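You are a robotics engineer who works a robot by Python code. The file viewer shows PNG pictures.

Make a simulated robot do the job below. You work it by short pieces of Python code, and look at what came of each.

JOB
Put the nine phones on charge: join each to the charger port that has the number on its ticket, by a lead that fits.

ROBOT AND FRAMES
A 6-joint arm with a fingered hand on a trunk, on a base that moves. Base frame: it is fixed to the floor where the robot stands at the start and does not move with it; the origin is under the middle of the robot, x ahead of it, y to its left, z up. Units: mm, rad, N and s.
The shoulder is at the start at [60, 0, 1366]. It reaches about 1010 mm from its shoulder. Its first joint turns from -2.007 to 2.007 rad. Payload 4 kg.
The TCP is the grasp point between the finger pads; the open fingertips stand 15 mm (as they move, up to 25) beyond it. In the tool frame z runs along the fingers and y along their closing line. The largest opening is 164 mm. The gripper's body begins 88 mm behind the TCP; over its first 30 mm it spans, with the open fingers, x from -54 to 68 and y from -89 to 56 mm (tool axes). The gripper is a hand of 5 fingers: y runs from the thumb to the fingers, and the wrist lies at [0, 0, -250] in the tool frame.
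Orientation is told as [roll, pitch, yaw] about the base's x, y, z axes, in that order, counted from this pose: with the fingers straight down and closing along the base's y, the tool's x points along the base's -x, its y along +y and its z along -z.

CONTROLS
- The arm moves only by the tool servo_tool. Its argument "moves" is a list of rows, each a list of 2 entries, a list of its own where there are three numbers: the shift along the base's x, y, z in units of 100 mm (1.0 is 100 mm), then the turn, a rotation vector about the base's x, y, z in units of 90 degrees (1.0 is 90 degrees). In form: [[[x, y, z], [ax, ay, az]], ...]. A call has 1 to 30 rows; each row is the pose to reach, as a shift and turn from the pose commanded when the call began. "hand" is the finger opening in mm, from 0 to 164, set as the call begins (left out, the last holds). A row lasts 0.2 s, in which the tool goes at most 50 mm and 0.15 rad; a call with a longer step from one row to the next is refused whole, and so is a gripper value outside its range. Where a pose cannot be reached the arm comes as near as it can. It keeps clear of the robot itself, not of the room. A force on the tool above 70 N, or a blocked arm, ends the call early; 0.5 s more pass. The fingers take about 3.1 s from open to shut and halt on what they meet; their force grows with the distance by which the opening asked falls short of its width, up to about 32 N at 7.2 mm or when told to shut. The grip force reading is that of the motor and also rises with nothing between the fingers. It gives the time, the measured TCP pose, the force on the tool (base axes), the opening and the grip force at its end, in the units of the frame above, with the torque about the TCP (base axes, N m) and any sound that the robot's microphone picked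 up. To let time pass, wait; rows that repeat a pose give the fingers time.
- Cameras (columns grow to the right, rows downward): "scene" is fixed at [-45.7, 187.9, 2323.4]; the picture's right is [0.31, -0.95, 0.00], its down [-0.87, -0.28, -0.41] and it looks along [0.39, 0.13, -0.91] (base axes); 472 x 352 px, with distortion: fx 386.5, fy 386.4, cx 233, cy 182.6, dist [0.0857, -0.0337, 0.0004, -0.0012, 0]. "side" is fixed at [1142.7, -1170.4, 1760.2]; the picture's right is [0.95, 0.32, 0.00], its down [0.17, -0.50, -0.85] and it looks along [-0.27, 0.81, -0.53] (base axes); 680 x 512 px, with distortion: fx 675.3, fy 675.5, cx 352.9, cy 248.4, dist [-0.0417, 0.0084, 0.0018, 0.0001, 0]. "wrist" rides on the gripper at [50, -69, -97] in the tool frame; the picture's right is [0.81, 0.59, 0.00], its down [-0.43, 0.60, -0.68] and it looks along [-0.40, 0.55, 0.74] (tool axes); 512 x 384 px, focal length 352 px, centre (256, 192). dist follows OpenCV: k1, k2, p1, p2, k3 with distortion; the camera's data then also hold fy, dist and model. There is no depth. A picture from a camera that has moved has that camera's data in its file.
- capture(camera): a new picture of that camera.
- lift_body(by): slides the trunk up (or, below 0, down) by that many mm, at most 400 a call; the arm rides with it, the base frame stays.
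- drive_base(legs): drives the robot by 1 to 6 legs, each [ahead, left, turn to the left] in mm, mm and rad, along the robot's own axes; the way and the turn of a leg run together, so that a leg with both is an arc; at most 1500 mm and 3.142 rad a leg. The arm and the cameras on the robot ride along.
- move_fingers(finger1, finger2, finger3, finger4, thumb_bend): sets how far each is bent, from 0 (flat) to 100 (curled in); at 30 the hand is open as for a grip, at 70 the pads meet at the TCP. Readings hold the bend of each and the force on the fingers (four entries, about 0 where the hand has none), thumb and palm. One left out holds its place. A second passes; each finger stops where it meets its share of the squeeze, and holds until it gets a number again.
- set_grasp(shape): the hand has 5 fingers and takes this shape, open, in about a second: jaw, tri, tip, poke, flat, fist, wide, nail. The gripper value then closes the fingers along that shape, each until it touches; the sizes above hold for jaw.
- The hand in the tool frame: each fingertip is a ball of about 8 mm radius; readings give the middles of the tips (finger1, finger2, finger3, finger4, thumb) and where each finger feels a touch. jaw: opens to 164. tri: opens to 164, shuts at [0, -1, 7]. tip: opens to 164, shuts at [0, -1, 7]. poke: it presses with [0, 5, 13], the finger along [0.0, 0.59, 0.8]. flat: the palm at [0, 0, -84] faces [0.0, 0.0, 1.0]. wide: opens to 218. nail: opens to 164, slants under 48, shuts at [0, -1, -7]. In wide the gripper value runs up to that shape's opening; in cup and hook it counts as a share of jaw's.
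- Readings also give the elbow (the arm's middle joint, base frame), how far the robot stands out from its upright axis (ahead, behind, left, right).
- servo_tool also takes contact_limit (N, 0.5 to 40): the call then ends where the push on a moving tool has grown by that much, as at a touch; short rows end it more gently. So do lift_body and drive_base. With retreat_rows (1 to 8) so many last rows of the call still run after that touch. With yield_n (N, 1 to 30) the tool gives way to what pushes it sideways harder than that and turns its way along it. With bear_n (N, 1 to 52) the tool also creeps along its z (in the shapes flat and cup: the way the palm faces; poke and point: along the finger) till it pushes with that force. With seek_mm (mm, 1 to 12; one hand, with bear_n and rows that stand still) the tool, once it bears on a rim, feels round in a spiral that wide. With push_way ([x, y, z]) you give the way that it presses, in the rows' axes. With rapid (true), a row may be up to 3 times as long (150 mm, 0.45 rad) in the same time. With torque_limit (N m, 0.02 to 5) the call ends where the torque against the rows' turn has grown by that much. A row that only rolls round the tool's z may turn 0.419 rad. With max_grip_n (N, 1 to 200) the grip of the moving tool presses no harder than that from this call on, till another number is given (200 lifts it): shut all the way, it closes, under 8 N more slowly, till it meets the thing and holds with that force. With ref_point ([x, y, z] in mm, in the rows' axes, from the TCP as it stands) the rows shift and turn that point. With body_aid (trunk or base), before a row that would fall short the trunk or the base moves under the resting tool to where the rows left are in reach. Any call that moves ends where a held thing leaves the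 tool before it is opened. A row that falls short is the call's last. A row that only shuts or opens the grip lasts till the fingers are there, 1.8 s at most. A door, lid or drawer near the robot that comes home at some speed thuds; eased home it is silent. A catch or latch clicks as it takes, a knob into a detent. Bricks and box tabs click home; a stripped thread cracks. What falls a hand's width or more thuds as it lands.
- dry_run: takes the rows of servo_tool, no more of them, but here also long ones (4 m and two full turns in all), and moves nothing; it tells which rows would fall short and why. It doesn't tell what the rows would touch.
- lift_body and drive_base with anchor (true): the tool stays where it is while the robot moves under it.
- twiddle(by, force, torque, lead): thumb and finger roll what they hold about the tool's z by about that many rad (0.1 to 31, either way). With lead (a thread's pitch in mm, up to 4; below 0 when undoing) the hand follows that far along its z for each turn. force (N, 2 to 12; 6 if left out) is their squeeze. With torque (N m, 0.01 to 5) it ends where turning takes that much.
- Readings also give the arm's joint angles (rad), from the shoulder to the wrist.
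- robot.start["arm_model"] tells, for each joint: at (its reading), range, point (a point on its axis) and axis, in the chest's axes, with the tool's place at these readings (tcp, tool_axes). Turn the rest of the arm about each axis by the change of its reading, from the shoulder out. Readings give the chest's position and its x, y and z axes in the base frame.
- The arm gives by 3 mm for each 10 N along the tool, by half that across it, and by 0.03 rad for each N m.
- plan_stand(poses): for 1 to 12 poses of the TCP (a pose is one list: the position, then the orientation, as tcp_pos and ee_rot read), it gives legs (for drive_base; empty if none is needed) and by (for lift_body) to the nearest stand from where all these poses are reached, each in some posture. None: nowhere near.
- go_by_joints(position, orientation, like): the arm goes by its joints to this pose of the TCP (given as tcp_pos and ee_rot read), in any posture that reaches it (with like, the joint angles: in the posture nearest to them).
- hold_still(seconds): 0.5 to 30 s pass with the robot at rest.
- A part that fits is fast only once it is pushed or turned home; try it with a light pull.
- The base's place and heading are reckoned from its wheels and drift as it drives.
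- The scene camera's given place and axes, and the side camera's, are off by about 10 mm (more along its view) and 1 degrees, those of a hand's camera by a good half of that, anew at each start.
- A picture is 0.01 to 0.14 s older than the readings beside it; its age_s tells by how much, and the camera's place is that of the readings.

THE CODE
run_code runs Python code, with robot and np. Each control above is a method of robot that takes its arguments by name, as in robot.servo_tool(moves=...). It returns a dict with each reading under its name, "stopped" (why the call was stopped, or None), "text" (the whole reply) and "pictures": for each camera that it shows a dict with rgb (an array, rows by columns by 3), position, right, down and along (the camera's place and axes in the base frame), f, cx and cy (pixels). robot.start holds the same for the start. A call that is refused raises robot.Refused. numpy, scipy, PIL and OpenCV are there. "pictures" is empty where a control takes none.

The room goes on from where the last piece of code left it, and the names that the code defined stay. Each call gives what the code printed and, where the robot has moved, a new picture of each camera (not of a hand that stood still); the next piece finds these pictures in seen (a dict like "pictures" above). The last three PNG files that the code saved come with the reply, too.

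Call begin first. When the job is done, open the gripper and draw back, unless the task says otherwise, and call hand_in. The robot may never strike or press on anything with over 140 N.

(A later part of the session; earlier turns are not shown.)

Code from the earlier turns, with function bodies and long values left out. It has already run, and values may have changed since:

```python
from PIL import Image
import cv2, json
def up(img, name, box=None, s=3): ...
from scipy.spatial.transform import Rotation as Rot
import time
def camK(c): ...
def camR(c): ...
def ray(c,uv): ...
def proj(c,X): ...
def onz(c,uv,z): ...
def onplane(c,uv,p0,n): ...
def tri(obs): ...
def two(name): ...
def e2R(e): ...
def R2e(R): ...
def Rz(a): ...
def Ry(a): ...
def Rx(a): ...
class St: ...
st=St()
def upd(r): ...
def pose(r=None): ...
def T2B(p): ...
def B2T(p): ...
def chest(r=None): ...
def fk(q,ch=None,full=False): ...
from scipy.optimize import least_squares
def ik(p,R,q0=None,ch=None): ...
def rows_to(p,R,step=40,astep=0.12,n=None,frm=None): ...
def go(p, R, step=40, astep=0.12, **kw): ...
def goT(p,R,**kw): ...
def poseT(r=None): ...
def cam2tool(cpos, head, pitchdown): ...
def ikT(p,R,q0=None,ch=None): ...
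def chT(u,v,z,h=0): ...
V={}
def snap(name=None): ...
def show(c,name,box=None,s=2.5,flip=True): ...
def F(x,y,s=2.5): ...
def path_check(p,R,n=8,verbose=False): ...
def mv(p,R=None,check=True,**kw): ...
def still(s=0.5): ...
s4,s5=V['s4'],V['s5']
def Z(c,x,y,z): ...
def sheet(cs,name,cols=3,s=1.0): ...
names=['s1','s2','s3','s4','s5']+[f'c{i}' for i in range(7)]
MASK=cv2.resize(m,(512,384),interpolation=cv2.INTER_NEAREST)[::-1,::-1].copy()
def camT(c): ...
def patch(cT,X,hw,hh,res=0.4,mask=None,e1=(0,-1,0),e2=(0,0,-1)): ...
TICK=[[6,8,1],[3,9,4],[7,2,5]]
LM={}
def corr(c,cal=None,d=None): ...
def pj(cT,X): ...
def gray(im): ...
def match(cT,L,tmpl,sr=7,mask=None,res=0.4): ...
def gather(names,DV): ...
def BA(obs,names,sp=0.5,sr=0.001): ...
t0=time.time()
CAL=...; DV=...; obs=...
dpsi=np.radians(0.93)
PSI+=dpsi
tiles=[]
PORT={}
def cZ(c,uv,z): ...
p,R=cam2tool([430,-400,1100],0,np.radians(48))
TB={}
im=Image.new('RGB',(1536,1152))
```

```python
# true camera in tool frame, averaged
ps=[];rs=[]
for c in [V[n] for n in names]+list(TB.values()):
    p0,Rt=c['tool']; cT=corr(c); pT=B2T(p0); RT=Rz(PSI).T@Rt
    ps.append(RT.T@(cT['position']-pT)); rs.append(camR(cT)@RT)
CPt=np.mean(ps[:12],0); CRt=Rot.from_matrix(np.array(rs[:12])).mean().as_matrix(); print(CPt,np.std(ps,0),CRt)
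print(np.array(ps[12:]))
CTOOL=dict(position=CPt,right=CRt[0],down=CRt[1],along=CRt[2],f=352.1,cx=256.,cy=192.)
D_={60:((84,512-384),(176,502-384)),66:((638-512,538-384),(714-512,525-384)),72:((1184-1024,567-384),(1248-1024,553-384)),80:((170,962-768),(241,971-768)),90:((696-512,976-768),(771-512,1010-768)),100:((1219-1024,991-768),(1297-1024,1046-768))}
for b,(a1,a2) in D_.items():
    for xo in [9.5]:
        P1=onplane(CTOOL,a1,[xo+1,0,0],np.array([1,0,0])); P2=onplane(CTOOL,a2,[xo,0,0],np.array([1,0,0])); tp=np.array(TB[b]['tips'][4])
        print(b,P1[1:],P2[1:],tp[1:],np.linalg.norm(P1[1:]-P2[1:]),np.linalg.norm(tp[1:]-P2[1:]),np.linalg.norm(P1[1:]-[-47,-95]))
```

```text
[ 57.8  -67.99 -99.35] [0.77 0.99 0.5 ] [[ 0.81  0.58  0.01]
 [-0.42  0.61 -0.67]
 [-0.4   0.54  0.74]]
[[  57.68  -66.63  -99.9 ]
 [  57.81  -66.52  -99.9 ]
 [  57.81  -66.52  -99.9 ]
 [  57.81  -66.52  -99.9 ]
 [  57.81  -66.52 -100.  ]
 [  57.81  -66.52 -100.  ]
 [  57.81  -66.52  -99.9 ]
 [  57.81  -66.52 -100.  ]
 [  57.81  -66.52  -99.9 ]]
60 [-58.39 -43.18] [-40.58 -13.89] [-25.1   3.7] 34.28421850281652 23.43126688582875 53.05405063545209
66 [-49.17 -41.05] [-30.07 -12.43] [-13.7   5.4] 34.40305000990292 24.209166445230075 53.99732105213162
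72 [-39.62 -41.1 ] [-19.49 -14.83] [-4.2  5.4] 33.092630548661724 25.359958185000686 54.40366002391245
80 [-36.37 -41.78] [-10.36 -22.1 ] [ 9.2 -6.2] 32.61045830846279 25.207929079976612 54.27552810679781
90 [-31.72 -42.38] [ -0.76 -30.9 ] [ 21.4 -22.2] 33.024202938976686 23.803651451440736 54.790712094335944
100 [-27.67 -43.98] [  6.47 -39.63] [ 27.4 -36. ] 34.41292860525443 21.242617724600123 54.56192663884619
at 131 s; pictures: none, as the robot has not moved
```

```python
AZ={'finger1':-18,'finger2':54,'finger3':126,'finger4':198,'thumb_bend':270}
FN=list(AZ)
def fing(n=1,wait=0.5,**kw):
    for i in range(n): r=upd(robot.move_fingers(**kw))
    if wait: r=still(wait)
    return r
def gripframe(phi,th):
    # columns: forward, left, up of the plug in the tool frame
    e=np.array([np.cos(np.radians(phi)),np.sin(np.radians(phi)),0]); z=np.array([0,0,1.]); th=np.radians(th)
    d=np.cos(th)*e+np.sin(th)*z; upv=np.sin(th)*e-np.cos(th)*z; return np.array([d,np.cross(upv,d),upv]).T
def boxedges(x0,x1,w,h):
    c=np.array([[x,y,z] for x in(x0,x1) for y in(-w/2,w/2) for z in(-h/2,h/2)])
    return [(c[i],c[j]) for i in range(8) for j in range(i) if bin(i^j).count('1')==1]
PLUG={'A':dict(L=28,w=15.5,h=8,l=9.5,mw=12,mh=4.5),'C':dict(L=24,w=12.5,h=7,l=7,mw=8.4,mh=2.6),'B':dict(L=24,w=9,h=9,l=9,mw=5.5,mh=5.5)}
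def plugedges(kind):
    g=PLUG[kind]; return boxedges(-g['L'],0,g['w'],g['h'])+boxedges(0,g['l'],g['mw'],g['mh'])
def draw(img,cam,edges,s=1,col=(255,0,0),off=(0,0)):
    for a,b in edges:
        pa=(pj(cam,a)-off+0.5)*s-0.5; pb=(pj(cam,b)-off+0.5)*s-0.5
        cv2.line(img,tuple(int(x) for x in np.round(pa*16)),tuple(int(x) for x in np.round(pb*16)),col,1,cv2.LINE_AA,4)
outs=[]
for tuck,pair,phi in [(['finger2','finger4','thumb_bend'],['finger1','finger3'],234),(['finger4','finger2','finger1'],['thumb_bend','finger3'],18)]:
    fing(**{k:20 for k in FN}); still(1.5)
    for k in tuck:
        r=fing(wait=2.0,**{k:100}); print(k,r['bend'],r['fingertips'])
    for b in [55,62,66]:
        r=fing(wait=1.5,**{k:b for k in pair}); print(b,r['bend'],r['fingertips'],r['finger forces'])
    c=snap(); tp=np.array(r['fingertips']); g=np.mean([tp[FN.index(k)] for k in pair],0); G=gripframe(phi,48)
    o=g+G@[16,0,-3]; img=cv2.resize(c['rgb'],None,fx=1.5,fy=1.5,interpolation=cv2.INTER_CUBIC)
    draw(img,CTOOL,[(o+G@a,o+G@b) for a,b in plugedges('C')],1.5); outs.append(img)
Image.fromarray(np.hstack(outs)).save('a.png')
```

```text
finger2 [20.0, 100.0, 20.0, 20.0, 24.0] [[98.4, -31.7, 0.6], [-12.0, -16.8, -45.8], [-59.7, 83.0, 0.0], [-98.2, -31.6, -0.7], [0.0, -106.1, -1.0]]
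finger4 [20.0, 100.0, 20.0, 90.0, 31.0] [[98.4, -31.7, 0.6], [-12.9, -18.4, -52.1], [-59.7, 83.0, 0.0], [15.2, 4.3, -26.7], [0.8, -106.5, -1.8]]
thumb_bend [20.0, 100.0, 20.0, 91.0, 84.0] [[98.4, -31.7, 0.6], [-14.7, -17.5, -55.2], [-59.7, 83.0, 0.0], [13.6, 11.3, -30.5], [0.0, 10.7, -12.1]]
55 [55.0, 100.0, 55.0, 91.0, 82.0] [[37.1, -12.1, 7.2], [-14.7, -17.5, -55.2], [-22.8, 30.7, 6.8], [13.6, 11.3, -30.5], [-0.4, 11.1, -12.6]] [0.0, 0.1, 0.0, 0.0, 0.0, 0.0]
62 [62.0, 100.0, 62.0, 91.0, 84.0] [[24.1, -8.3, 5.7], [-14.7, -17.5, -55.2], [-14.1, 18.4, 6.4], [13.6, 11.3, -30.5], [-0.8, 13.6, -11.9]] [0.0, 0.0, 0.0, 0.0, 0.1, 0.0]
66 [66.0, 100.0, 66.0, 91.0, 85.0] [[15.6, -4.8, 6.5], [-14.7, -17.5, -55.2], [-8.7, 14.0, 6.0], [14.4, 10.5, -30.2], [-0.8, 13.6, -11.9]] [0.0, 0.0, 0.0, 0.0, 0.1, 0.0]
finger4 [20.0, 20.0, 20.0, 100.0, 32.0] [[96.7, -32.2, -0.1], [59.5, 83.3, -0.5], [-60.3, 83.4, 0.3], [20.2, 6.9, -46.8], [-0.3, -102.0, -0.1]]
finger2 [20.0, 90.0, 20.0, 100.0, 29.0] [[96.7, -32.2, -0.1], [-8.5, -13.4, -28.3], [-60.3, 83.4, 0.3], [21.3, 7.6, -52.0], [0.4, -106.3, -0.8]]
finger1 [81.0, 91.0, 20.0, 100.0, 29.0] [[-5.3, -1.2, -13.0], [-9.8, -12.0, -30.6], [-60.3, 83.4, 0.3], [21.5, 6.9, -56.3], [0.4, -106.3, -0.8]]
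55 [81.0, 91.0, 55.0, 100.0, 56.0] [[-5.3, -1.2, -13.0], [-9.8, -12.0, -30.6], [-21.5, 30.3, 6.3], [21.5, 6.9, -56.3], [-0.3, -35.9, 4.6]] [0.0, 0.1, 0.0, 0.0, 0.0, 0.0]
62 [81.0, 91.0, 62.0, 100.0, 63.0] [[-5.3, -1.2, -13.0], [-9.8, -12.0, -30.6], [-15.0, 20.2, 6.6], [21.5, 6.9, -56.3], [-0.4, -23.0, 5.0]] [0.0, 0.0, 0.0, 0.0, 0.0, 0.0]
66 [81.0, 91.0, 66.0, 100.0, 69.0] [[-5.3, -1.2, -13.0], [-9.8, -12.0, -30.6], [-9.8, 12.8, 6.1], [21.5, 6.9, -56.3], [-0.9, -14.8, 5.3]] [0.0, 0.1, 0.0, 0.0, 0.0, 0.0]
at 173 s; pictures: scene, wrist, side, a.png
```

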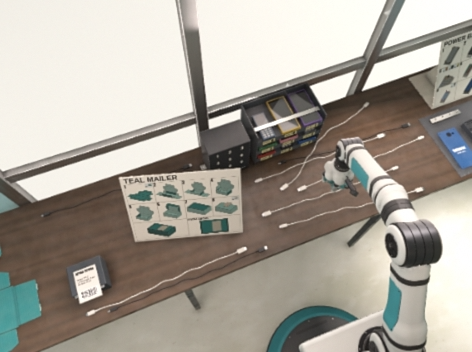

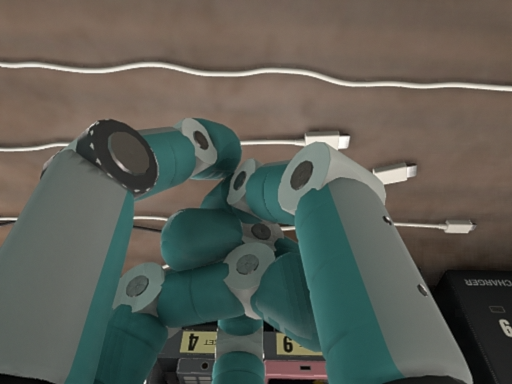

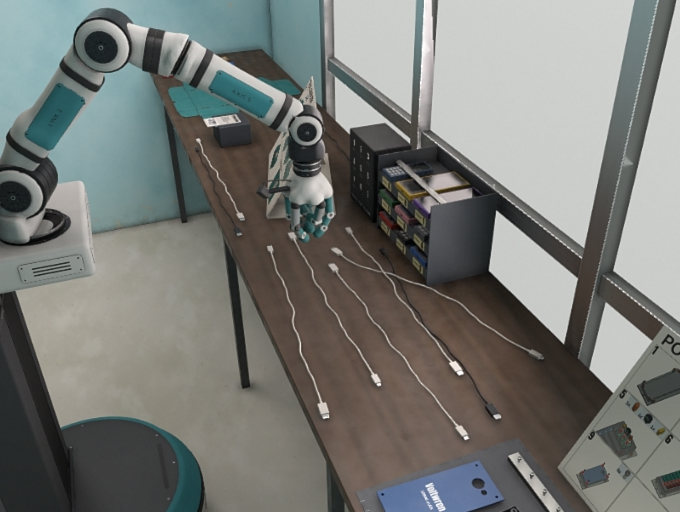

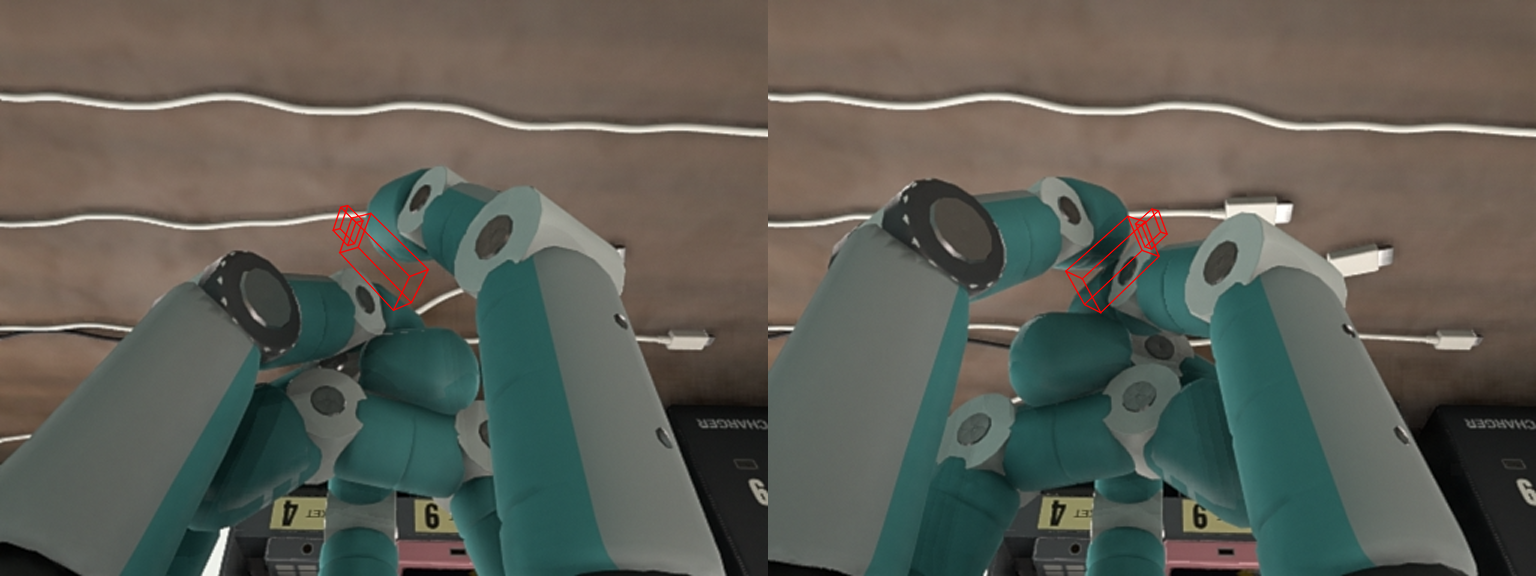

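```python
outs=[]
pair=['thumb_bend','finger3']; phi=18
for tuck in [['finger1','finger2','finger4'],['finger2','finger1','finger4']]:
    fing(**{k:25 for k in FN}); still(2)
    for k in tuck:
        r=fing(wait=2.0,**{k:100}); print(k,r['bend'],r['fingertips'])
    for b in [55,62,66]:
        r=fing(wait=1.5,**{k:b for k in pair}); print(b,r['bend'],r['fingertips'],r['finger forces'])
    c=snap(); tp=np.array(r['fingertips']); g=np.mean([tp[FN.index(k)] for k in pair],0); G=gripframe(phi,45)
    print((tp-g)@G)
    o=g+G@[16,0,-3]; img=cv2.resize(c['rgb'],None,fx=1.5,fy=1.5,interpolation=cv2.INTER_CUBIC)
    draw(img,CTOOL,[(o+G@a,o+G@b) for a,b in plugedges('C')],1.5); outs.append(img)
Image.fromarray(np.hstack(outs)).save('a.png')
r=fing(wait=2,thumb_bend=80,finger3=80); print(r['text'])
```

```text
finger1 [100.0, 25.0, 25.0, 25.0, 31.0] [[-20.2, 7.3, -46.2], [55.5, 78.2, 2.5], [-57.7, 78.2, 3.4], [-91.9, -30.4, 3.7], [0.6, -96.7, 4.3]]
finger2 [100.0, 91.0, 25.0, 25.0, 31.0] [[-21.2, 7.5, -53.6], [-10.9, -14.2, -29.9], [-57.7, 78.2, 3.4], [-91.9, -30.4, 3.7], [-0.5, -99.9, 2.1]]
finger4 [100.0, 93.0, 25.0, 81.0, 31.0] [[-21.9, 7.2, -56.5], [-11.3, -14.5, -34.3], [-57.7, 78.2, 3.4], [7.3, 1.1, -11.9], [-0.5, -99.9, 2.1]]
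55 [100.0, 93.0, 55.0, 82.0, 56.0] [[-21.9, 7.2, -56.5], [-10.1, -13.9, -33.8], [-23.4, 30.9, 7.5], [8.2, 2.3, -12.7], [0.6, -36.6, 6.5]] [0.1, 0.0, 0.0, 0.0, 0.0, 0.1]
62 [100.0, 93.0, 62.0, 82.0, 63.0] [[-21.9, 7.2, -56.5], [-10.1, -13.9, -33.8], [-15.1, 20.4, 6.2], [8.2, 2.3, -12.7], [0.5, -22.8, 6.1]] [0.0, 0.0, 0.0, 0.0, 0.1, 0.0]
66 [100.0, 93.0, 66.0, 82.0, 68.0] [[-21.9, 7.2, -56.5], [-10.1, -13.9, -33.8], [-9.4, 13.8, 5.7], [8.2, 2.3, -12.7], [0.0, -13.4, 6.3]] [0.1, 0.0, 0.0, 0.0, 0.1, 0.0]
[[-54.23 -11.97  34.16]
 [-34.86  11.74  21.43]
 [ -0.4  -14.39   0.02]
 [ -4.09   1.99  22.36]
 [  0.4   14.39  -0.02]]
finger2 [25.0, 100.0, 25.0, 26.0, 31.0] [[92.2, -30.3, 2.4], [-12.1, -16.4, -46.5], [-56.4, 78.1, 3.8], [-91.4, -28.3, 3.5], [-0.5, -99.9, 2.7]]
finger1 [91.0, 100.0, 25.0, 26.0, 29.0] [[-16.2, 5.1, -30.4], [-13.7, -18.8, -53.6], [-56.4, 78.1, 3.8], [-91.4, -28.3, 3.5], [-0.3, -100.3, 2.2]]
finger4 [93.0, 100.0, 25.0, 81.0, 29.0] [[-17.4, 5.6, -33.6], [-13.3, -18.2, -56.0], [-56.4, 78.1, 3.8], [5.5, 3.3, -12.3], [-0.3, -100.3, 2.2]]
55 [93.0, 100.0, 55.0, 81.0, 56.0] [[-16.7, 5.1, -33.9], [-13.3, -19.4, -56.7], [-22.6, 31.5, 7.4], [7.1, 2.8, -13.3], [-0.5, -35.5, 4.7]] [0.1, 0.0, 0.0, 0.0, 0.0, 0.0]
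62 [93.0, 100.0, 62.0, 81.0, 63.0] [[-16.7, 5.1, -33.9], [-13.3, -19.4, -56.7], [-13.4, 20.1, 6.5], [7.1, 2.8, -13.3], [-0.5, -22.7, 5.7]] [0.0, 0.0, 0.1, 0.1, 0.1, 0.0]
66 [93.0, 100.0, 66.0, 81.0, 68.0] [[-16.7, 5.1, -33.9], [-13.3, -19.4, -56.7], [-8.8, 13.3, 6.5], [7.1, 2.8, -13.3], [-0.1, -15.5, 5.8]] [0.1, 0.0, 0.1, 0.1, 0.0, 0.0]
[[-35.2   -9.68  21.44]
 [-54.39  14.67  34.49]
 [  0.47 -15.04  -0.03]
 [ -5.13  -0.14  22.37]
 [ -0.47  15.04   0.03]]
time: 217.7
tcp_pos: [651.9, 27.2, 1004.0]
ee_rot: [-0.011, 0.003, -0.236]
wrist_force: [0.3, -0.5, -0.5]
mean force: [-0.02, 0.1, -0.04]
ft_torque: [0.0, -0.01, 0.01]
grip_width: 25.0
finger_force: 0.1
shape: fingers
bend: [94.0, 100.0, 71.0, 82.0, 73.0]
finger forces: [0.0, 0.0, 0.0, 0.0, 0.0, 0.1]
fingertips: [[-16.8, 5.4, -35.8], [-13.9, -18.1, -57.4], [-4.3, 9.4, 3.8], [6.6, 4.8, -13.2], [0.4, 0.1, 0.6]]
joint angles: [0.243, 0.555, 0.0, 1.59, -0.01, 1.004, -0.881]
elbow: [326.0, -125.4, 1441.0]
trunk travel left (down, up): [-690.0, 300.0]
robot x, y, heading: [78.8, -257.4, 0.689]
stands out: [682.0, 324.0, 308.0, 308.0]
chest position: [83.2, -257.9, 1163.5]
chest axes: [[0.7718, 0.6358, -0.0017], [-0.6358, 0.7718, -0.0004], [0.0011, 0.0014, 1.0]]
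at 218 s; pictures: scene, wrist, side, a.png
```

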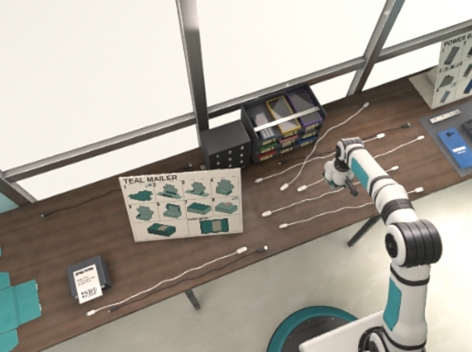

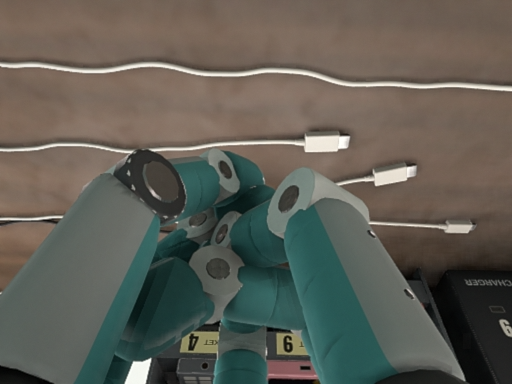

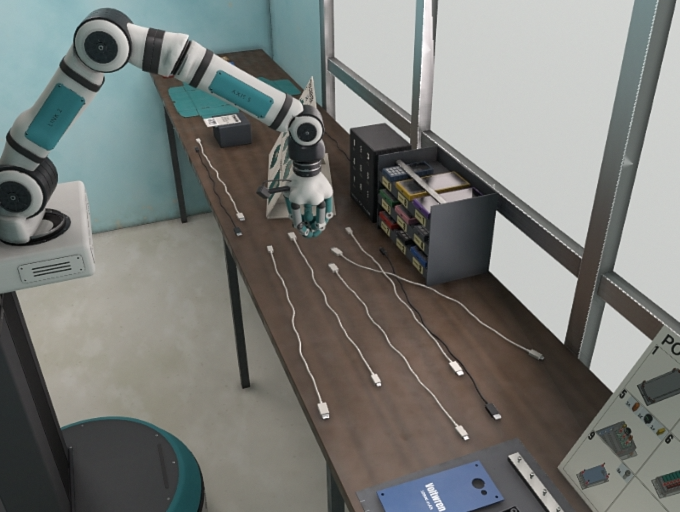

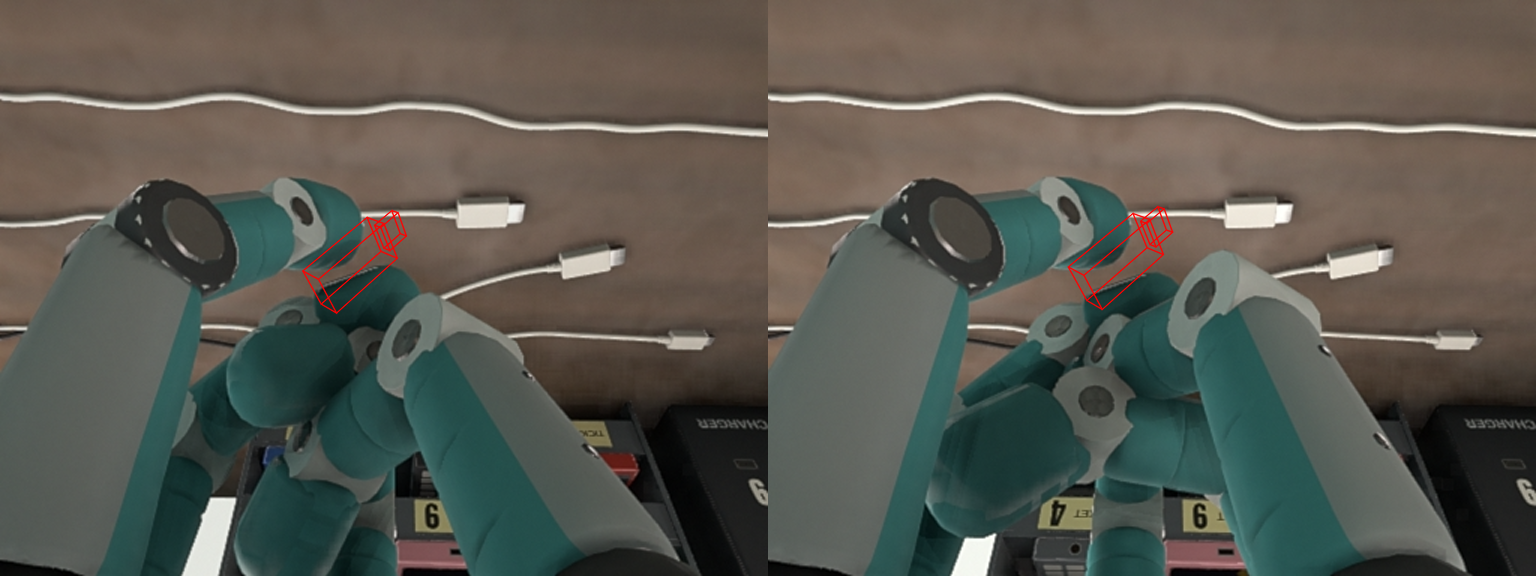

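```python
from scipy.ndimage import map_coordinates, gaussian_filter
def boxes(g): return [(np.array([-g['L'],-g['w']/2,-g['h']/2]),np.array([0,g['w']/2,g['h']/2])),(np.array([0,-g['mw']/2,-g['mh']/2]),np.array([g['l']-g.get('ch',1.5),g['mw']/2,g['mh']/2]))]
def samples(g,ds=1.5):
    # points, edge direction, two face normals, box index
    out=[]
    for bi,(lo,hi) in enumerate(boxes(g)):
        for ax in range(3):
            o=[a for a in range(3) if a!=ax]
            for s1 in(0,1):
                for s2 in(0,1):
                    if bi==1 and ax!=0: continue
                    n=g.get('n',{}).get((bi,ax)) or max(2,int((hi[ax]-lo[ax])/ds)); g.setdefault('n',{})[(bi,ax)]=n
                    for t in np.linspace(0.12,0.88,n):
                        p=np.zeros(3);p[ax]=lo[ax]+t*(hi[ax]-lo[ax]);p[o[0]]=(lo,hi)[s1][o[0]];p[o[1]]=(lo,hi)[s2][o[1]]
                        out.append(np.r_[p,np.eye(3)[ax],np.eye(3)[o[0]]*(2*s1-1),np.eye(3)[o[1]]*(2*s2-1),bi])
    return np.array(out)
def hitbox(P,C,lo,hi):
    d=C-P; d=np.where(np.abs(d)<1e-9,1e-9,d); t1=(lo+0.05-P)/d;t2=(hi-0.05-P)/d
    tn=np.minimum(t1,t2).max(1);tf=np.maximum(t1,t2).min(1); return (tn<tf)&(tf>0)
def tealmask(rgb):
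    a=rgb.astype(float); m=((a[...,1]-a[...,0]>0.22*a[...,1]+3)&(a[...,2]-a[...,0]>0.18*a[...,1]+2)&(np.abs(a[...,1]-a[...,2])<0.2*a[...,1]+4)).astype(np.uint8)
    return cv2.morphologyEx(m,cv2.MORPH_OPEN,np.ones((3,3),np.uint8))
def edgeobs(cam,S,g,o,R,sr,occ=None,silonly=False):
    Cl=R.T@(cam['position']-o); P=S[:,:3]; vw=Cl-P; vw/=np.linalg.norm(vw,axis=1)[:,None]
    f1=(S[:,6:9]*vw).sum(1);f2=(S[:,9:12]*vw).sum(1); vis=(f1>0.08)|(f2>0.08); sil=(f1>0.08)^(f2>0.08)
    if silonly: vis&=sil
    for lo,hi in boxes(g): vis&=~hitbox(P,Cl,lo,hi)
    Pw=o+P@R.T
    if occ is not None: vis&=~occ(Pw,cam)
    uv=pj(cam,Pw); t=pj(cam,Pw+S[:,3:6]@R.T*0.5)-uv; t/=np.linalg.norm(t,axis=1)[:,None]; nr=np.c_[-t[:,1],t[:,0]]
    vis&=(uv[:,0]>4)&(uv[:,0]<507)&(uv[:,1]>4)&(uv[:,1]<379)
    idx=np.where(vis)[0]; ss=np.arange(-sr-0.5,sr+0.51,0.25)
    if '_g' not in cam: cam['_g']=np.sqrt(cam['rgb'].astype(np.float32)+4)
    G_=cam['_g']; prof=0
    for tt in(-1,0,1):
        q=uv[idx,None,:]+ss[None,:,None]*nr[idx,None,:]+tt*t[idx,None,:]
        prof=prof+np.stack([cv2.remap(G_[...,k],q[...,0].astype(np.float32),q[...,1].astype(np.float32),cv2.INTER_CUBIC) for k in range(3)],-1)/3 if len(idx) else 0
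    if not len(idx): return idx,np.zeros((0,2)),np.zeros((0,2)),np.zeros(0)
    gr=np.linalg.norm(prof[:,4:]-prof[:,:-4],axis=2); s2=ss[2:-2]
    gw=gr*np.exp(-0.5*(s2/(0.9*sr))**2); k=gw.argmax(1); kk=np.clip(k,1,len(s2)-2); ar=np.arange(len(idx))
    a,b,c_=gr[ar,kk-1],gr[ar,kk],gr[ar,kk+1]; den=a-2*b+c_; dd=np.where(den<-1e-6,0.5*(a-c_)/np.minimum(den,-1e-6),0).clip(-1.5,1.5)
    off=s2[kk]+0.25*dd; w=np.clip((b-0.3)/1.5,0,1)*np.where(sil[idx],1,0.6)*(k==kk)
    return idx,uv[idx]+off[:,None]*nr[idx],nr[idx],w
def fitplug(cams,g,o,R,sig=(5,5,0.2,0.01,0.01,0.3),srs=(5,3,2,1.5),dims=(),occ=None,pivot=None):
    g=dict(g); g['n']={}; o0=np.array(o,float);R0_=R.copy(); x=np.zeros(6+len(dims)); g0=dict(g); sig=np.array(sig,float)
    pv=np.zeros(3) if pivot is None else np.array(pivot,float)
    def un(x):
        gg=dict(g0)
        for i,k in enumerate(dims): gg[k]=g0[k]+x[6+i]
        Rn=R0_@Rot.from_rotvec(x[3:6]).as_matrix()
        return gg,o0+R0_@(x[:3]+pv)-Rn@pv,Rn
    S0=samples(g0)
    for sr in srs:
        gg,o,R=un(x); S_=samples(gg) if dims else S0; ob=[edgeobs(c,S_,gg,o,R,sr,occ) for c in cams]
        def f(x):
            gg,o,R=un(x); S_=samples(gg) if dims else S0
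            return np.concatenate([((pj(c,o+S_[i,:3]@R.T)-uv)*nr).sum(1)*w/0.4 for c,(i,uv,nr,w) in zip(cams,ob)]+[x[:6]/sig,x[6:]/3])
        s=least_squares(f,x,loss='soft_l1',x_scale=np.r_[1,1,1,.05,.05,.05,np.ones(len(dims))],max_nfev=20); x=s.x
    gg,o,R=un(x); n=sum(len(b[0]) for b in ob); w=np.concatenate([b[3] for b in ob]); res=s.fun[:n]*0.4
    info=dict(n=int((w>0.2).sum()),rms=round(float(np.sqrt((res**2).sum()/max((w**2).sum(),1e-6))),2),wsum=round(float(w.sum()),1),cov=np.linalg.pinv(s.jac.T@s.jac))
    return o,R,gg,info
def crop(cam,X,edges=None,half=40,s=6,gain=1.0,col=(255,0,0)):
    uv=pj(cam,X); x0=int(np.clip(uv[0]-half,0,512-2*half)); y0=int(np.clip(uv[1]-half,0,384-2*half))
    im=cv2.resize(cam['rgb'][y0:y0+2*half,x0:x0+2*half],None,fx=s,fy=s,interpolation=cv2.INTER_CUBIC)
    if gain!=1: im=(255*(im/255.)**(1/gain)).astype(np.uint8)
    if edges: draw(im,cam,edges,s,col,np.array([x0,y0]))
    return im
def pedges(g,o,R):
    return [(o+R@a,o+R@b) for a,b in boxedges(-g['L'],0,g['w'],g['h'])+boxedges(0,g['l'],g['mw'],g['mh'])]
ZT=851.
ims=[]
for nm,kind,vs,uv,hd in [('L1','C',['s5'],(570,730),88),('L2','A',['s5'],(414,470),90),('L3','A',['s4'],(811,642),92),('L6','B',['s4','c1','c3','c5','c2','c0'],(694,289),88)]:
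    cams=[corr(V[v],d=DV[v]) for v in vs]; g=PLUG[kind]
    o=onz(cams[0],F(*uv),ZT+g['h']/2); R=Rz(np.radians(hd))
    o,R,gg,info=fitplug(cams,g,o,R,sig=(5,5,1,0.02,0.02,0.3),dims=('L','w','h','mw'),srs=(5,4,3,2,1.5))
    print(nm,o,Rot.from_matrix(R).as_euler('xyz',degrees=True),{k:round(gg[k],1) for k in('L','w','h','mw')},info['n'],info['rms'])
    ims.append(np.vstack([crop(cams[0],o-R[:,0]*10,None,48,4,1.3),crop(cams[0],o-R[:,0]*10,pedges(gg,o,R),48,4,1.3)]))
Image.fromarray(np.hstack(ims)).save('a.png')
```

```text
L1 [ 475.29 -186.68  854.44] [-0.56 -0.13 83.83] {'L': np.float64(23.8), 'w': np.float64(12.4), 'h': np.float64(6.1), 'mw': np.float64(7.7)} 80 0.32
L2 [ 545.33 -144.3   854.83] [-0.15 -0.97 90.63] {'L': np.float64(28.0), 'w': np.float64(15.7), 'h': np.float64(6.8), 'mw': np.float64(12.2)} 110 0.31
L3 [ 592.29 -326.04  854.93] [-1.76  1.75 91.89] {'L': np.float64(27.6), 'w': np.float64(15.5), 'h': np.float64(7.3), 'mw': np.float64(11.9)} 101 0.31
L6 [ 737.27 -305.1   854.82] [ 1.93 -1.1  88.43] {'L': np.float64(22.5), 'w': np.float64(11.4), 'h': np.float64(6.8), 'mw': np.float64(0.4)} 503 0.34
at 218 s; pictures: a.png
```

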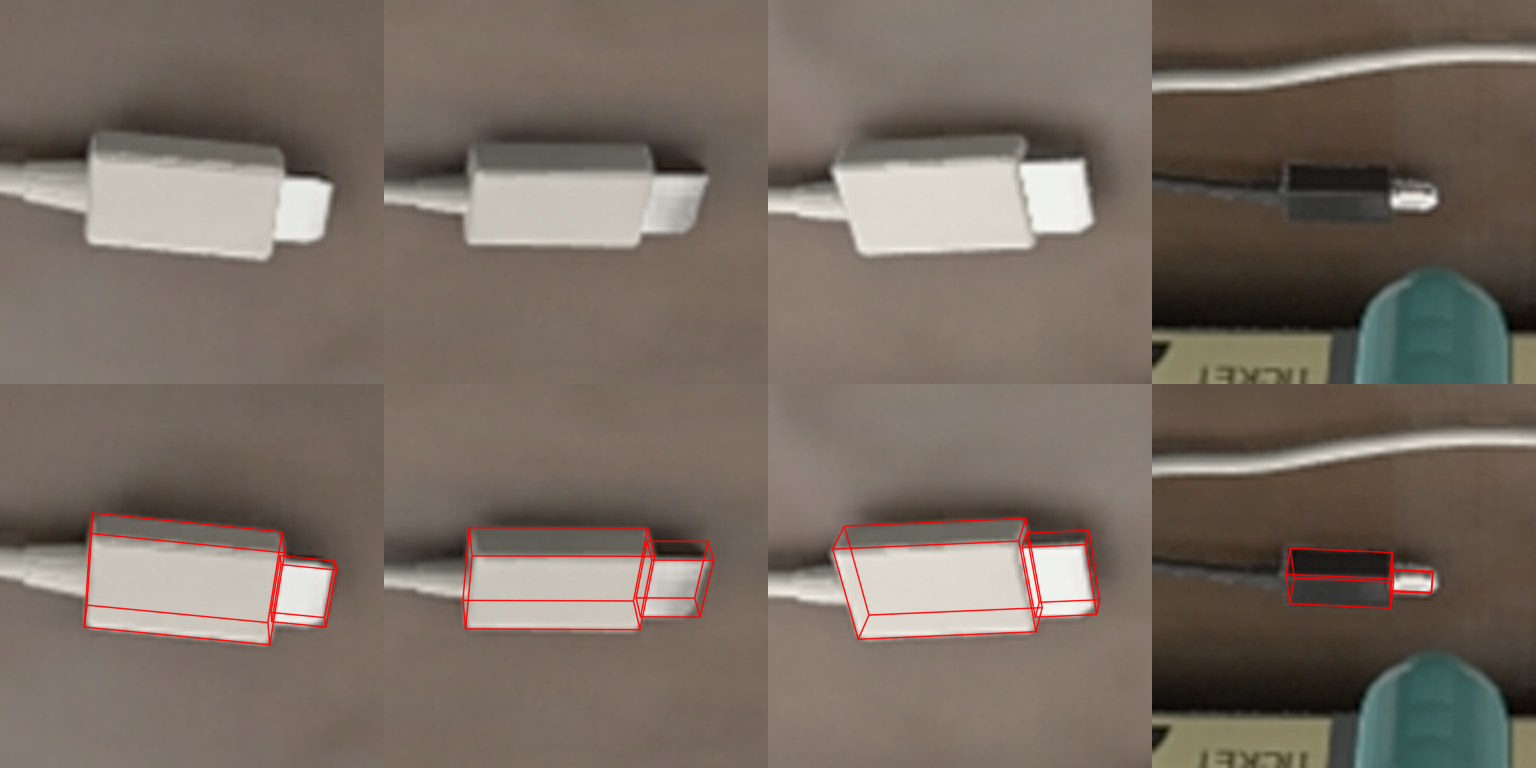

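```python
PLUG={'A':dict(L=27.8,w=15.7,h=7.4,l=9.5,mw=12,mh=4.5),'C':dict(L=23.8,w=12.5,h=6.4,l=7,mw=8.2,mh=2.6),'B':dict(L=23,w=11.5,h=7.2,l=9,mw=4,mh=4)}
TH=45; G=gripframe(18,TH); GP=np.array([-4.6,-1.0,6.1])
def tuck():
    fing(**{k:25 for k in FN}); still(2)
    for k in ['finger1','finger2','finger4']: r=fing(wait=2.0,**{k:100})
    return r
def pinch(b,wait=1.0,bt=None): return fing(wait=wait,thumb_bend=b if bt is None else bt,finger3=b)
def tipsG(r=None): return (np.array((r or st.r)['fingertips'])-GP)@G
def grip2tool(c,h,pitch=0,roll=0):
    R=Rz(np.radians(h))@Ry(np.radians(pitch))@Rx(np.radians(roll))@G.T; return np.array(c,float)-R@GP,R
def toolfromcam(cT):
    R=camR(cT).T@CRt; return cT['position']-R@CPt,R
def gripnow(cT=None):
    p,R=poseT() if cT is None else toolfromcam(cT); return p+R@GP,R@G
def mvg(c,h,pitch=0,roll=0,**kw): return mv(*grip2tool(c,h,pitch,roll),**kw)
def rel(d,n=1,rv=(0,0,0),hold=0,**kw):
    d=T2B(d); rv=T2B(rv)
    rows=[[list(map(float,d*k/n/100)),list(map(float,rv*k/n/(np.pi/2)))] for k in range(1,n+1)]; rows+=[rows[-1]]*hold
    return upd(robot.servo_tool(moves=rows,**kw))
def eul(R): return Rot.from_matrix(R).as_euler('xyz',degrees=True)
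tuck(); pinch(55,2); r=pinch(62); print(r['bend'],tipsG())
o1=np.array([475.3,-186.7,854.3]); h=84; d=np.array([np.cos(np.radians(h)),np.sin(np.radians(h)),0])
cg=o1-15*d; cg[2]=ZT+8
mvg(cg+[0,0,100],h); print(st.r['joint angles'])
mvg(cg+[0,0,25]-20*d,h); still(); c=snap(); cT=corr(c)
o,R,gg,info=fitplug([cT],PLUG['C'],o1,Rz(np.radians(h)))
print(o,eul(R),info['n'],info['rms']); print(gripnow(cT)[0],eul(gripnow(cT)[1]),gripnow()[0],eul(gripnow()[1]))
Image.fromarray(crop(cT,o,pedges(gg,o,R),80,5)).save('a.png')
```

```text
[100.0, 93.0, 62.0, 82.0, 63.0] [[-54.71 -14.57  35.23]
 [-35.8   10.95  23.03]
 [ -2.3  -23.09  -3.  ]
 [ -4.15   1.04  22.86]
 [ -2.41  20.44  -0.15]]
[0.236, 0.586, 0.0, 1.874, 0.929, 1.063, -1.086]
short 4.8 0.002
[ 474.87 -187.42  854.18] [-0.1  -0.15 84.12] 51 0.31
[ 468.81 -223.15  883.49] [-0.28 -0.   83.9 ] [ 467.79 -223.39  883.08] [-0.1  -0.01 83.88]
at 240 s; pictures: scene, wrist, side, a.png
```

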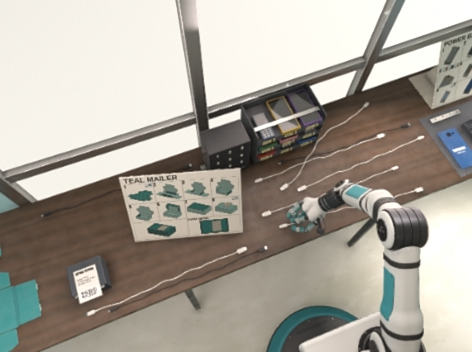

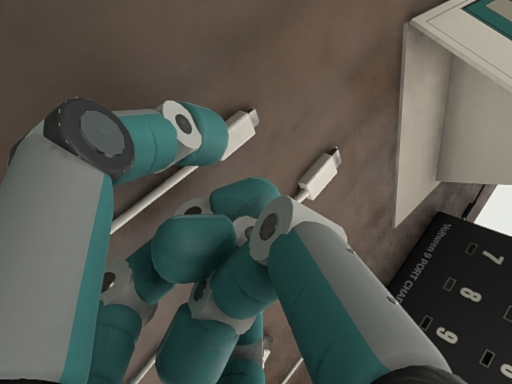

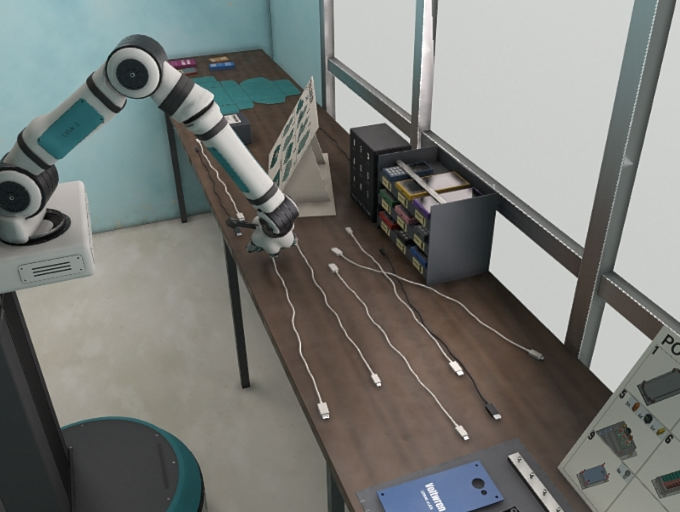

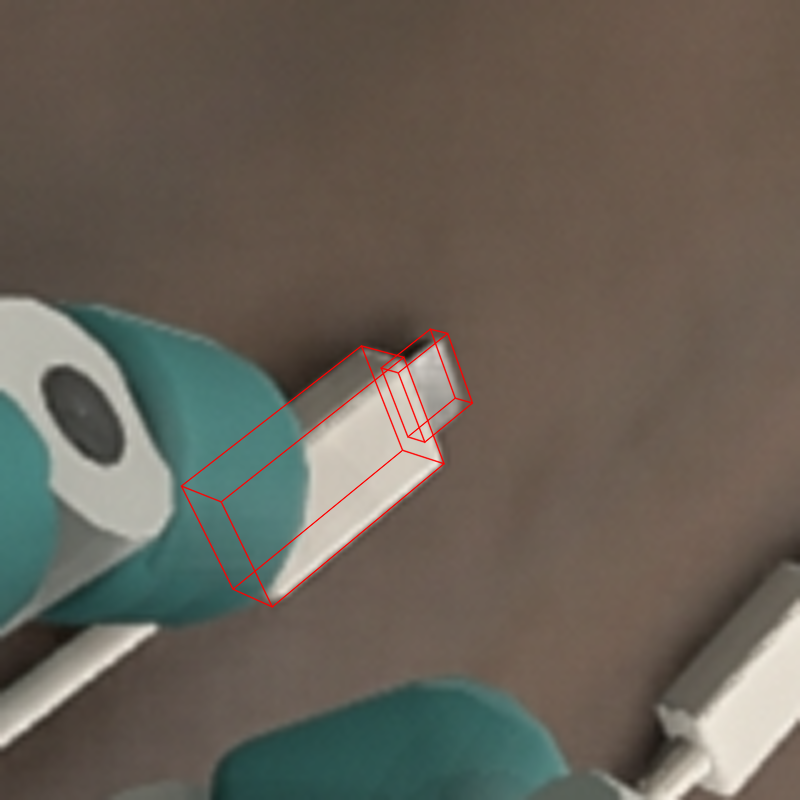

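```python
def fine(c,h,pitch=0,roll=0,tol=0.5,it=3):
    Rt=Rz(np.radians(h))@Ry(np.radians(pitch))@Rx(np.radians(roll))
    for i in range(it+1):
        still(); cT=corr(snap()); p,R=gripnow(cT); e=np.array(c)-p; rv=Rot.from_matrix(Rt@R.T).as_rotvec()
        if (np.linalg.norm(e)<tol and np.linalg.norm(rv)<0.008) or i==it: break
        n=max(1,int(np.linalg.norm(e)/15)+1,int(np.linalg.norm(rv)/0.1)+1)
        rel(e,n,rv,ref_point=list(map(float,pose()[1]@GP)))
    return cT
r=pinch(64,bt=63); print(r['bend'],tipsG()[[2,4]])
cg=o-15*R[:,0]; cg[2]=ZT+14; h=eul(R)[2]
cT=fine(cg,h); print(gripnow(cT)[0],cg)
for i in range(10):
    r=rel([0,0,-1],hold=2)
    print(gripnow()[0],r['finger forces'],r.get('mean force'),tipsG()[[2,4]].ravel())
    ff=r['finger forces']
    if min(ff[2],ff[4])>0.8 or max(ff)>4: break
c=snap(); cT=corr(c); print(gripnow(cT)[0]); print(r['text'])
Image.fromarray(crop(cT,o,pedges(gg,o,R),80,5)).save('a.png')
```

```text
[100.0, 93.0, 64.0, 82.0, 64.0] [[ -0.79 -17.95  -0.93]
 [ -1.48  19.81  -0.63]]
[ 472.84 -203.77  864.16] [ 473.33 -202.34  865.  ]
[ 471.9  -202.04  863.67] [0.0, 0.0, 0.1, 0.0, 0.0, 0.1] [0.15, 0.12, 0.36] [ -0.79 -17.95  -0.93  -1.48  19.81  -0.63]
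[ 472.5  -201.64  860.37] [0.0, 0.0, 0.0, 0.0, 0.0, 0.1] [-0.46, 0.19, 0.1] [ -0.79 -17.95  -0.93  -1.48  19.81  -0.63]
[ 472.4  -201.29  860.57] [0.0, 0.1, 0.0, 0.1, 0.0, 0.0] [-0.24, -0.1, -0.19] [ -0.79 -17.95  -0.93  -1.48  19.81  -0.63]
[ 472.93 -202.22  860.08] [0.1, 0.0, 2.5, 0.0, 0.1, 0.1] [-0.18, -0.01, 1.1] [  0.33 -18.02  -0.52  -3.69  15.85   3.1 ]
[ 474.31 -203.01  860.77] [0.0, 0.1, 5.1, 0.0, 0.1, 0.0] [-0.26, -0.07, 4.52] [ -0.15 -16.97  -1.42  -6.29  13.94   6.58]
[ 473.95 -202.72  861.28]
time: 250.1
tcp_pos: [493.7, 149.4, 868.4]
ee_rot: [0.295, 0.741, -0.549]
wrist_force: [1.7, 0.3, 4.4]
mean force: [-0.26, -0.07, 4.52]
ft_torque: [0.07, -0.11, 0.05]
grip_width: 47.7
finger_force: 2.8
shape: fingers
bend: [100.0, 93.0, 64.0, 82.0, 64.0]
finger forces: [0.0, 0.1, 5.1, 0.0, 0.1, 0.0]
fingertips: [[-22.2, 8.6, -57.5], [-9.8, -14.2, -35.5], [-10.9, 14.8, 7.0], [8.3, 2.1, -13.0], [-0.1, -14.2, -3.0]]
touch: [-, -, [-13.8, 11.0, 15.8], -, -]
joint angles: [0.243, 0.806, 0.0, 1.826, 1.016, 0.972, -1.258]
elbow: [384.1, -100.0, 1379.5]
joints allow a turn about the tool's z of: [4.189, -1.745]
trunk travel left (down, up): [-690.0, 300.0]
robot x, y, heading: [78.8, -257.4, 0.689]
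stands out: [634.0, 324.0, 308.0, 308.0]
chest position: [83.4, -257.5, 1163.0]
chest axes: [[0.7719, 0.6357, -0.0016], [-0.6357, 0.7719, -0.0004], [0.001, 0.0013, 1.0]]
at 250 s; pictures: scene, wrist, side, a.png
```

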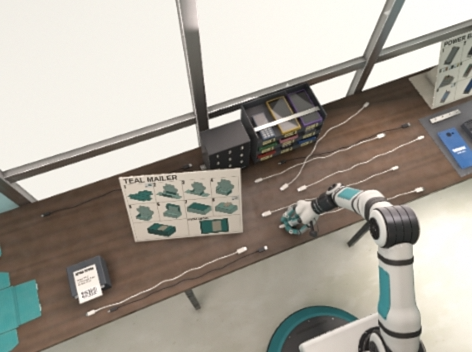

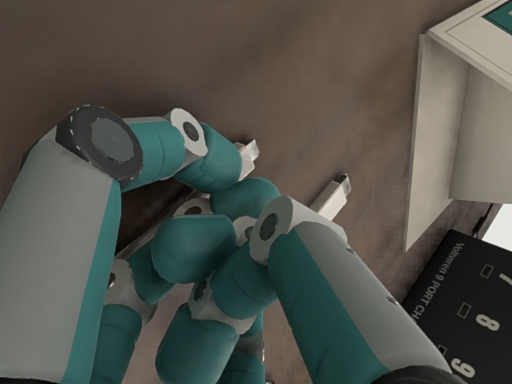

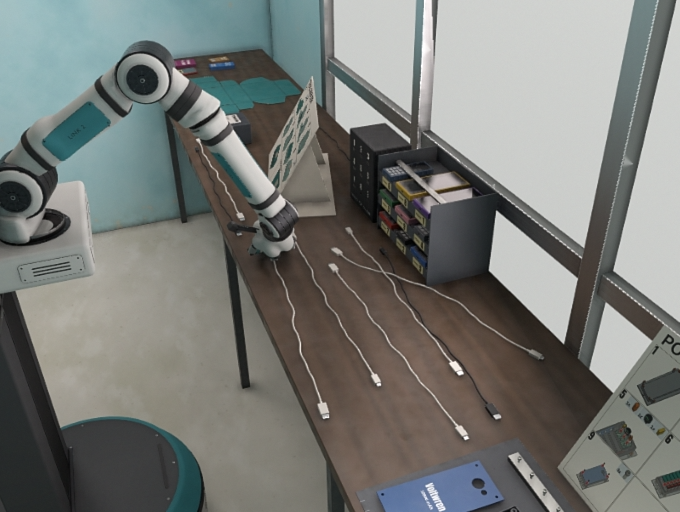

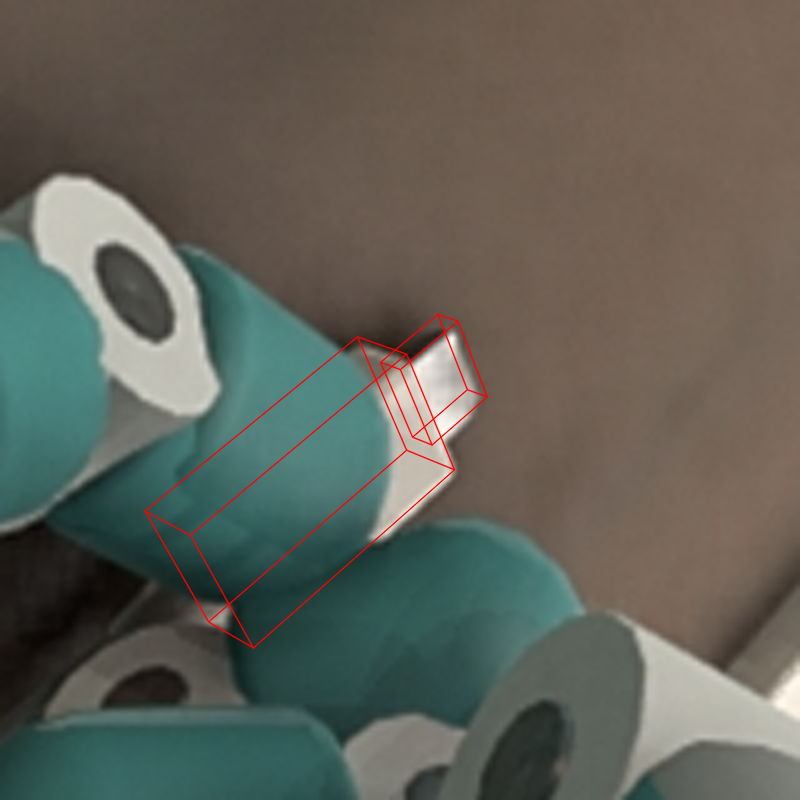

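```python
def rep(tag=''):
    r=st.r; print(tag,'g',gripnow()[0],'bend',r['bend'][2],r['bend'][4],'ff',r['finger forces'],'F',B2T(r.get('mean force',r['wrist_force'])),'tips',tipsG()[2].round(1),tipsG()[4].round(1),r.get('touch',''))
still(2); rep('wait')
for i in range(3): rel([0,0,1.5],hold=2); rep()
still(2); rep('wait')
pinch(60,2); rep('60')
pinch(63,2); rep('63')
pinch(64,2); rep('64')
still(3); rep('wait')
```

```text
wait g [ 470.76 -202.24  859.98] bend 63.0 64.0 ff [0.0, 0.0, 4.2, 0.1, 0.0, 0.0] F [-0.02 -0.21  3.55] tips [ -0.9 -21.4  -0.7] [-2.5 18.9  0.4] [None, None, [-16.4, 15.4, 15.1], None, None]
 g [ 472.8  -201.48  860.08] bend 62.0 64.0 ff [0.0, 0.0, 0.1, 0.1, 0.0, 0.0] F [-0.07 -0.02  0.52] tips [ -0.1 -22.7   0.1] [-1.7 20.4 -0.3] 
 g [ 471.49 -201.05  862.17] bend 64.0 64.0 ff [0.1, 0.0, 0.0, 0.1, 0.0, 0.0] F [ 0.16 -0.46  0.15] tips [ -0.8 -19.1  -1.3] [-1.7 20.4 -0.3] 
 g [ 471.65 -201.3   863.27] bend 64.0 64.0 ff [0.0, 0.1, 0.0, 0.0, 0.0, 0.0] F [-0.1   0.06 -0.1 ] tips [ -0.8 -19.1  -1.3] [-1.7 20.4 -0.3] 
wait g [ 471.79 -201.29  863.27] bend 64.0 64.0 ff [0.0, 0.1, 0.0, 0.0, 0.0, 0.1] F [-0.12 -0.19  0.15] tips [ -0.8 -19.1  -1.3] [-1.7 20.4 -0.3] 
60 g [ 471.71 -201.23  863.27] bend 60.0 60.0 ff [0.0, 0.0, 0.0, 0.0, 0.0, 0.0] F [ 0.09  0.08 -0.03] tips [ -2.7 -26.3  -3.2] [-3.  24.8 -1.7] 
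63 g [ 471.79 -201.29  863.27] bend 63.0 64.0 ff [0.1, 0.0, 0.0, 0.0, 0.0, 0.1] F [-0.21 -0.    0.06] tips [ -0.5 -20.7  -2.2] [-1.1 20.3 -0.7] 
64 g [ 471.79 -201.29  863.27] bend 64.0 65.0 ff [0.0, 0.0, 0.1, 0.0, 0.1, 0.0] F [-0.05  0.05 -0.1 ] tips [ -1.3 -17.8  -2.3] [-1.9 18.   0.1] 
wait g [ 471.79 -201.29  863.27] bend 64.0 65.0 ff [0.1, 0.0, 0.1, 0.1, 0.0, 0.1] F [-0.06  0.02 -0.08] tips [ -1.3 -17.8  -2.3] [-1.9 18.   0.1]
at 268 s; pictures: scene, wrist, side
```

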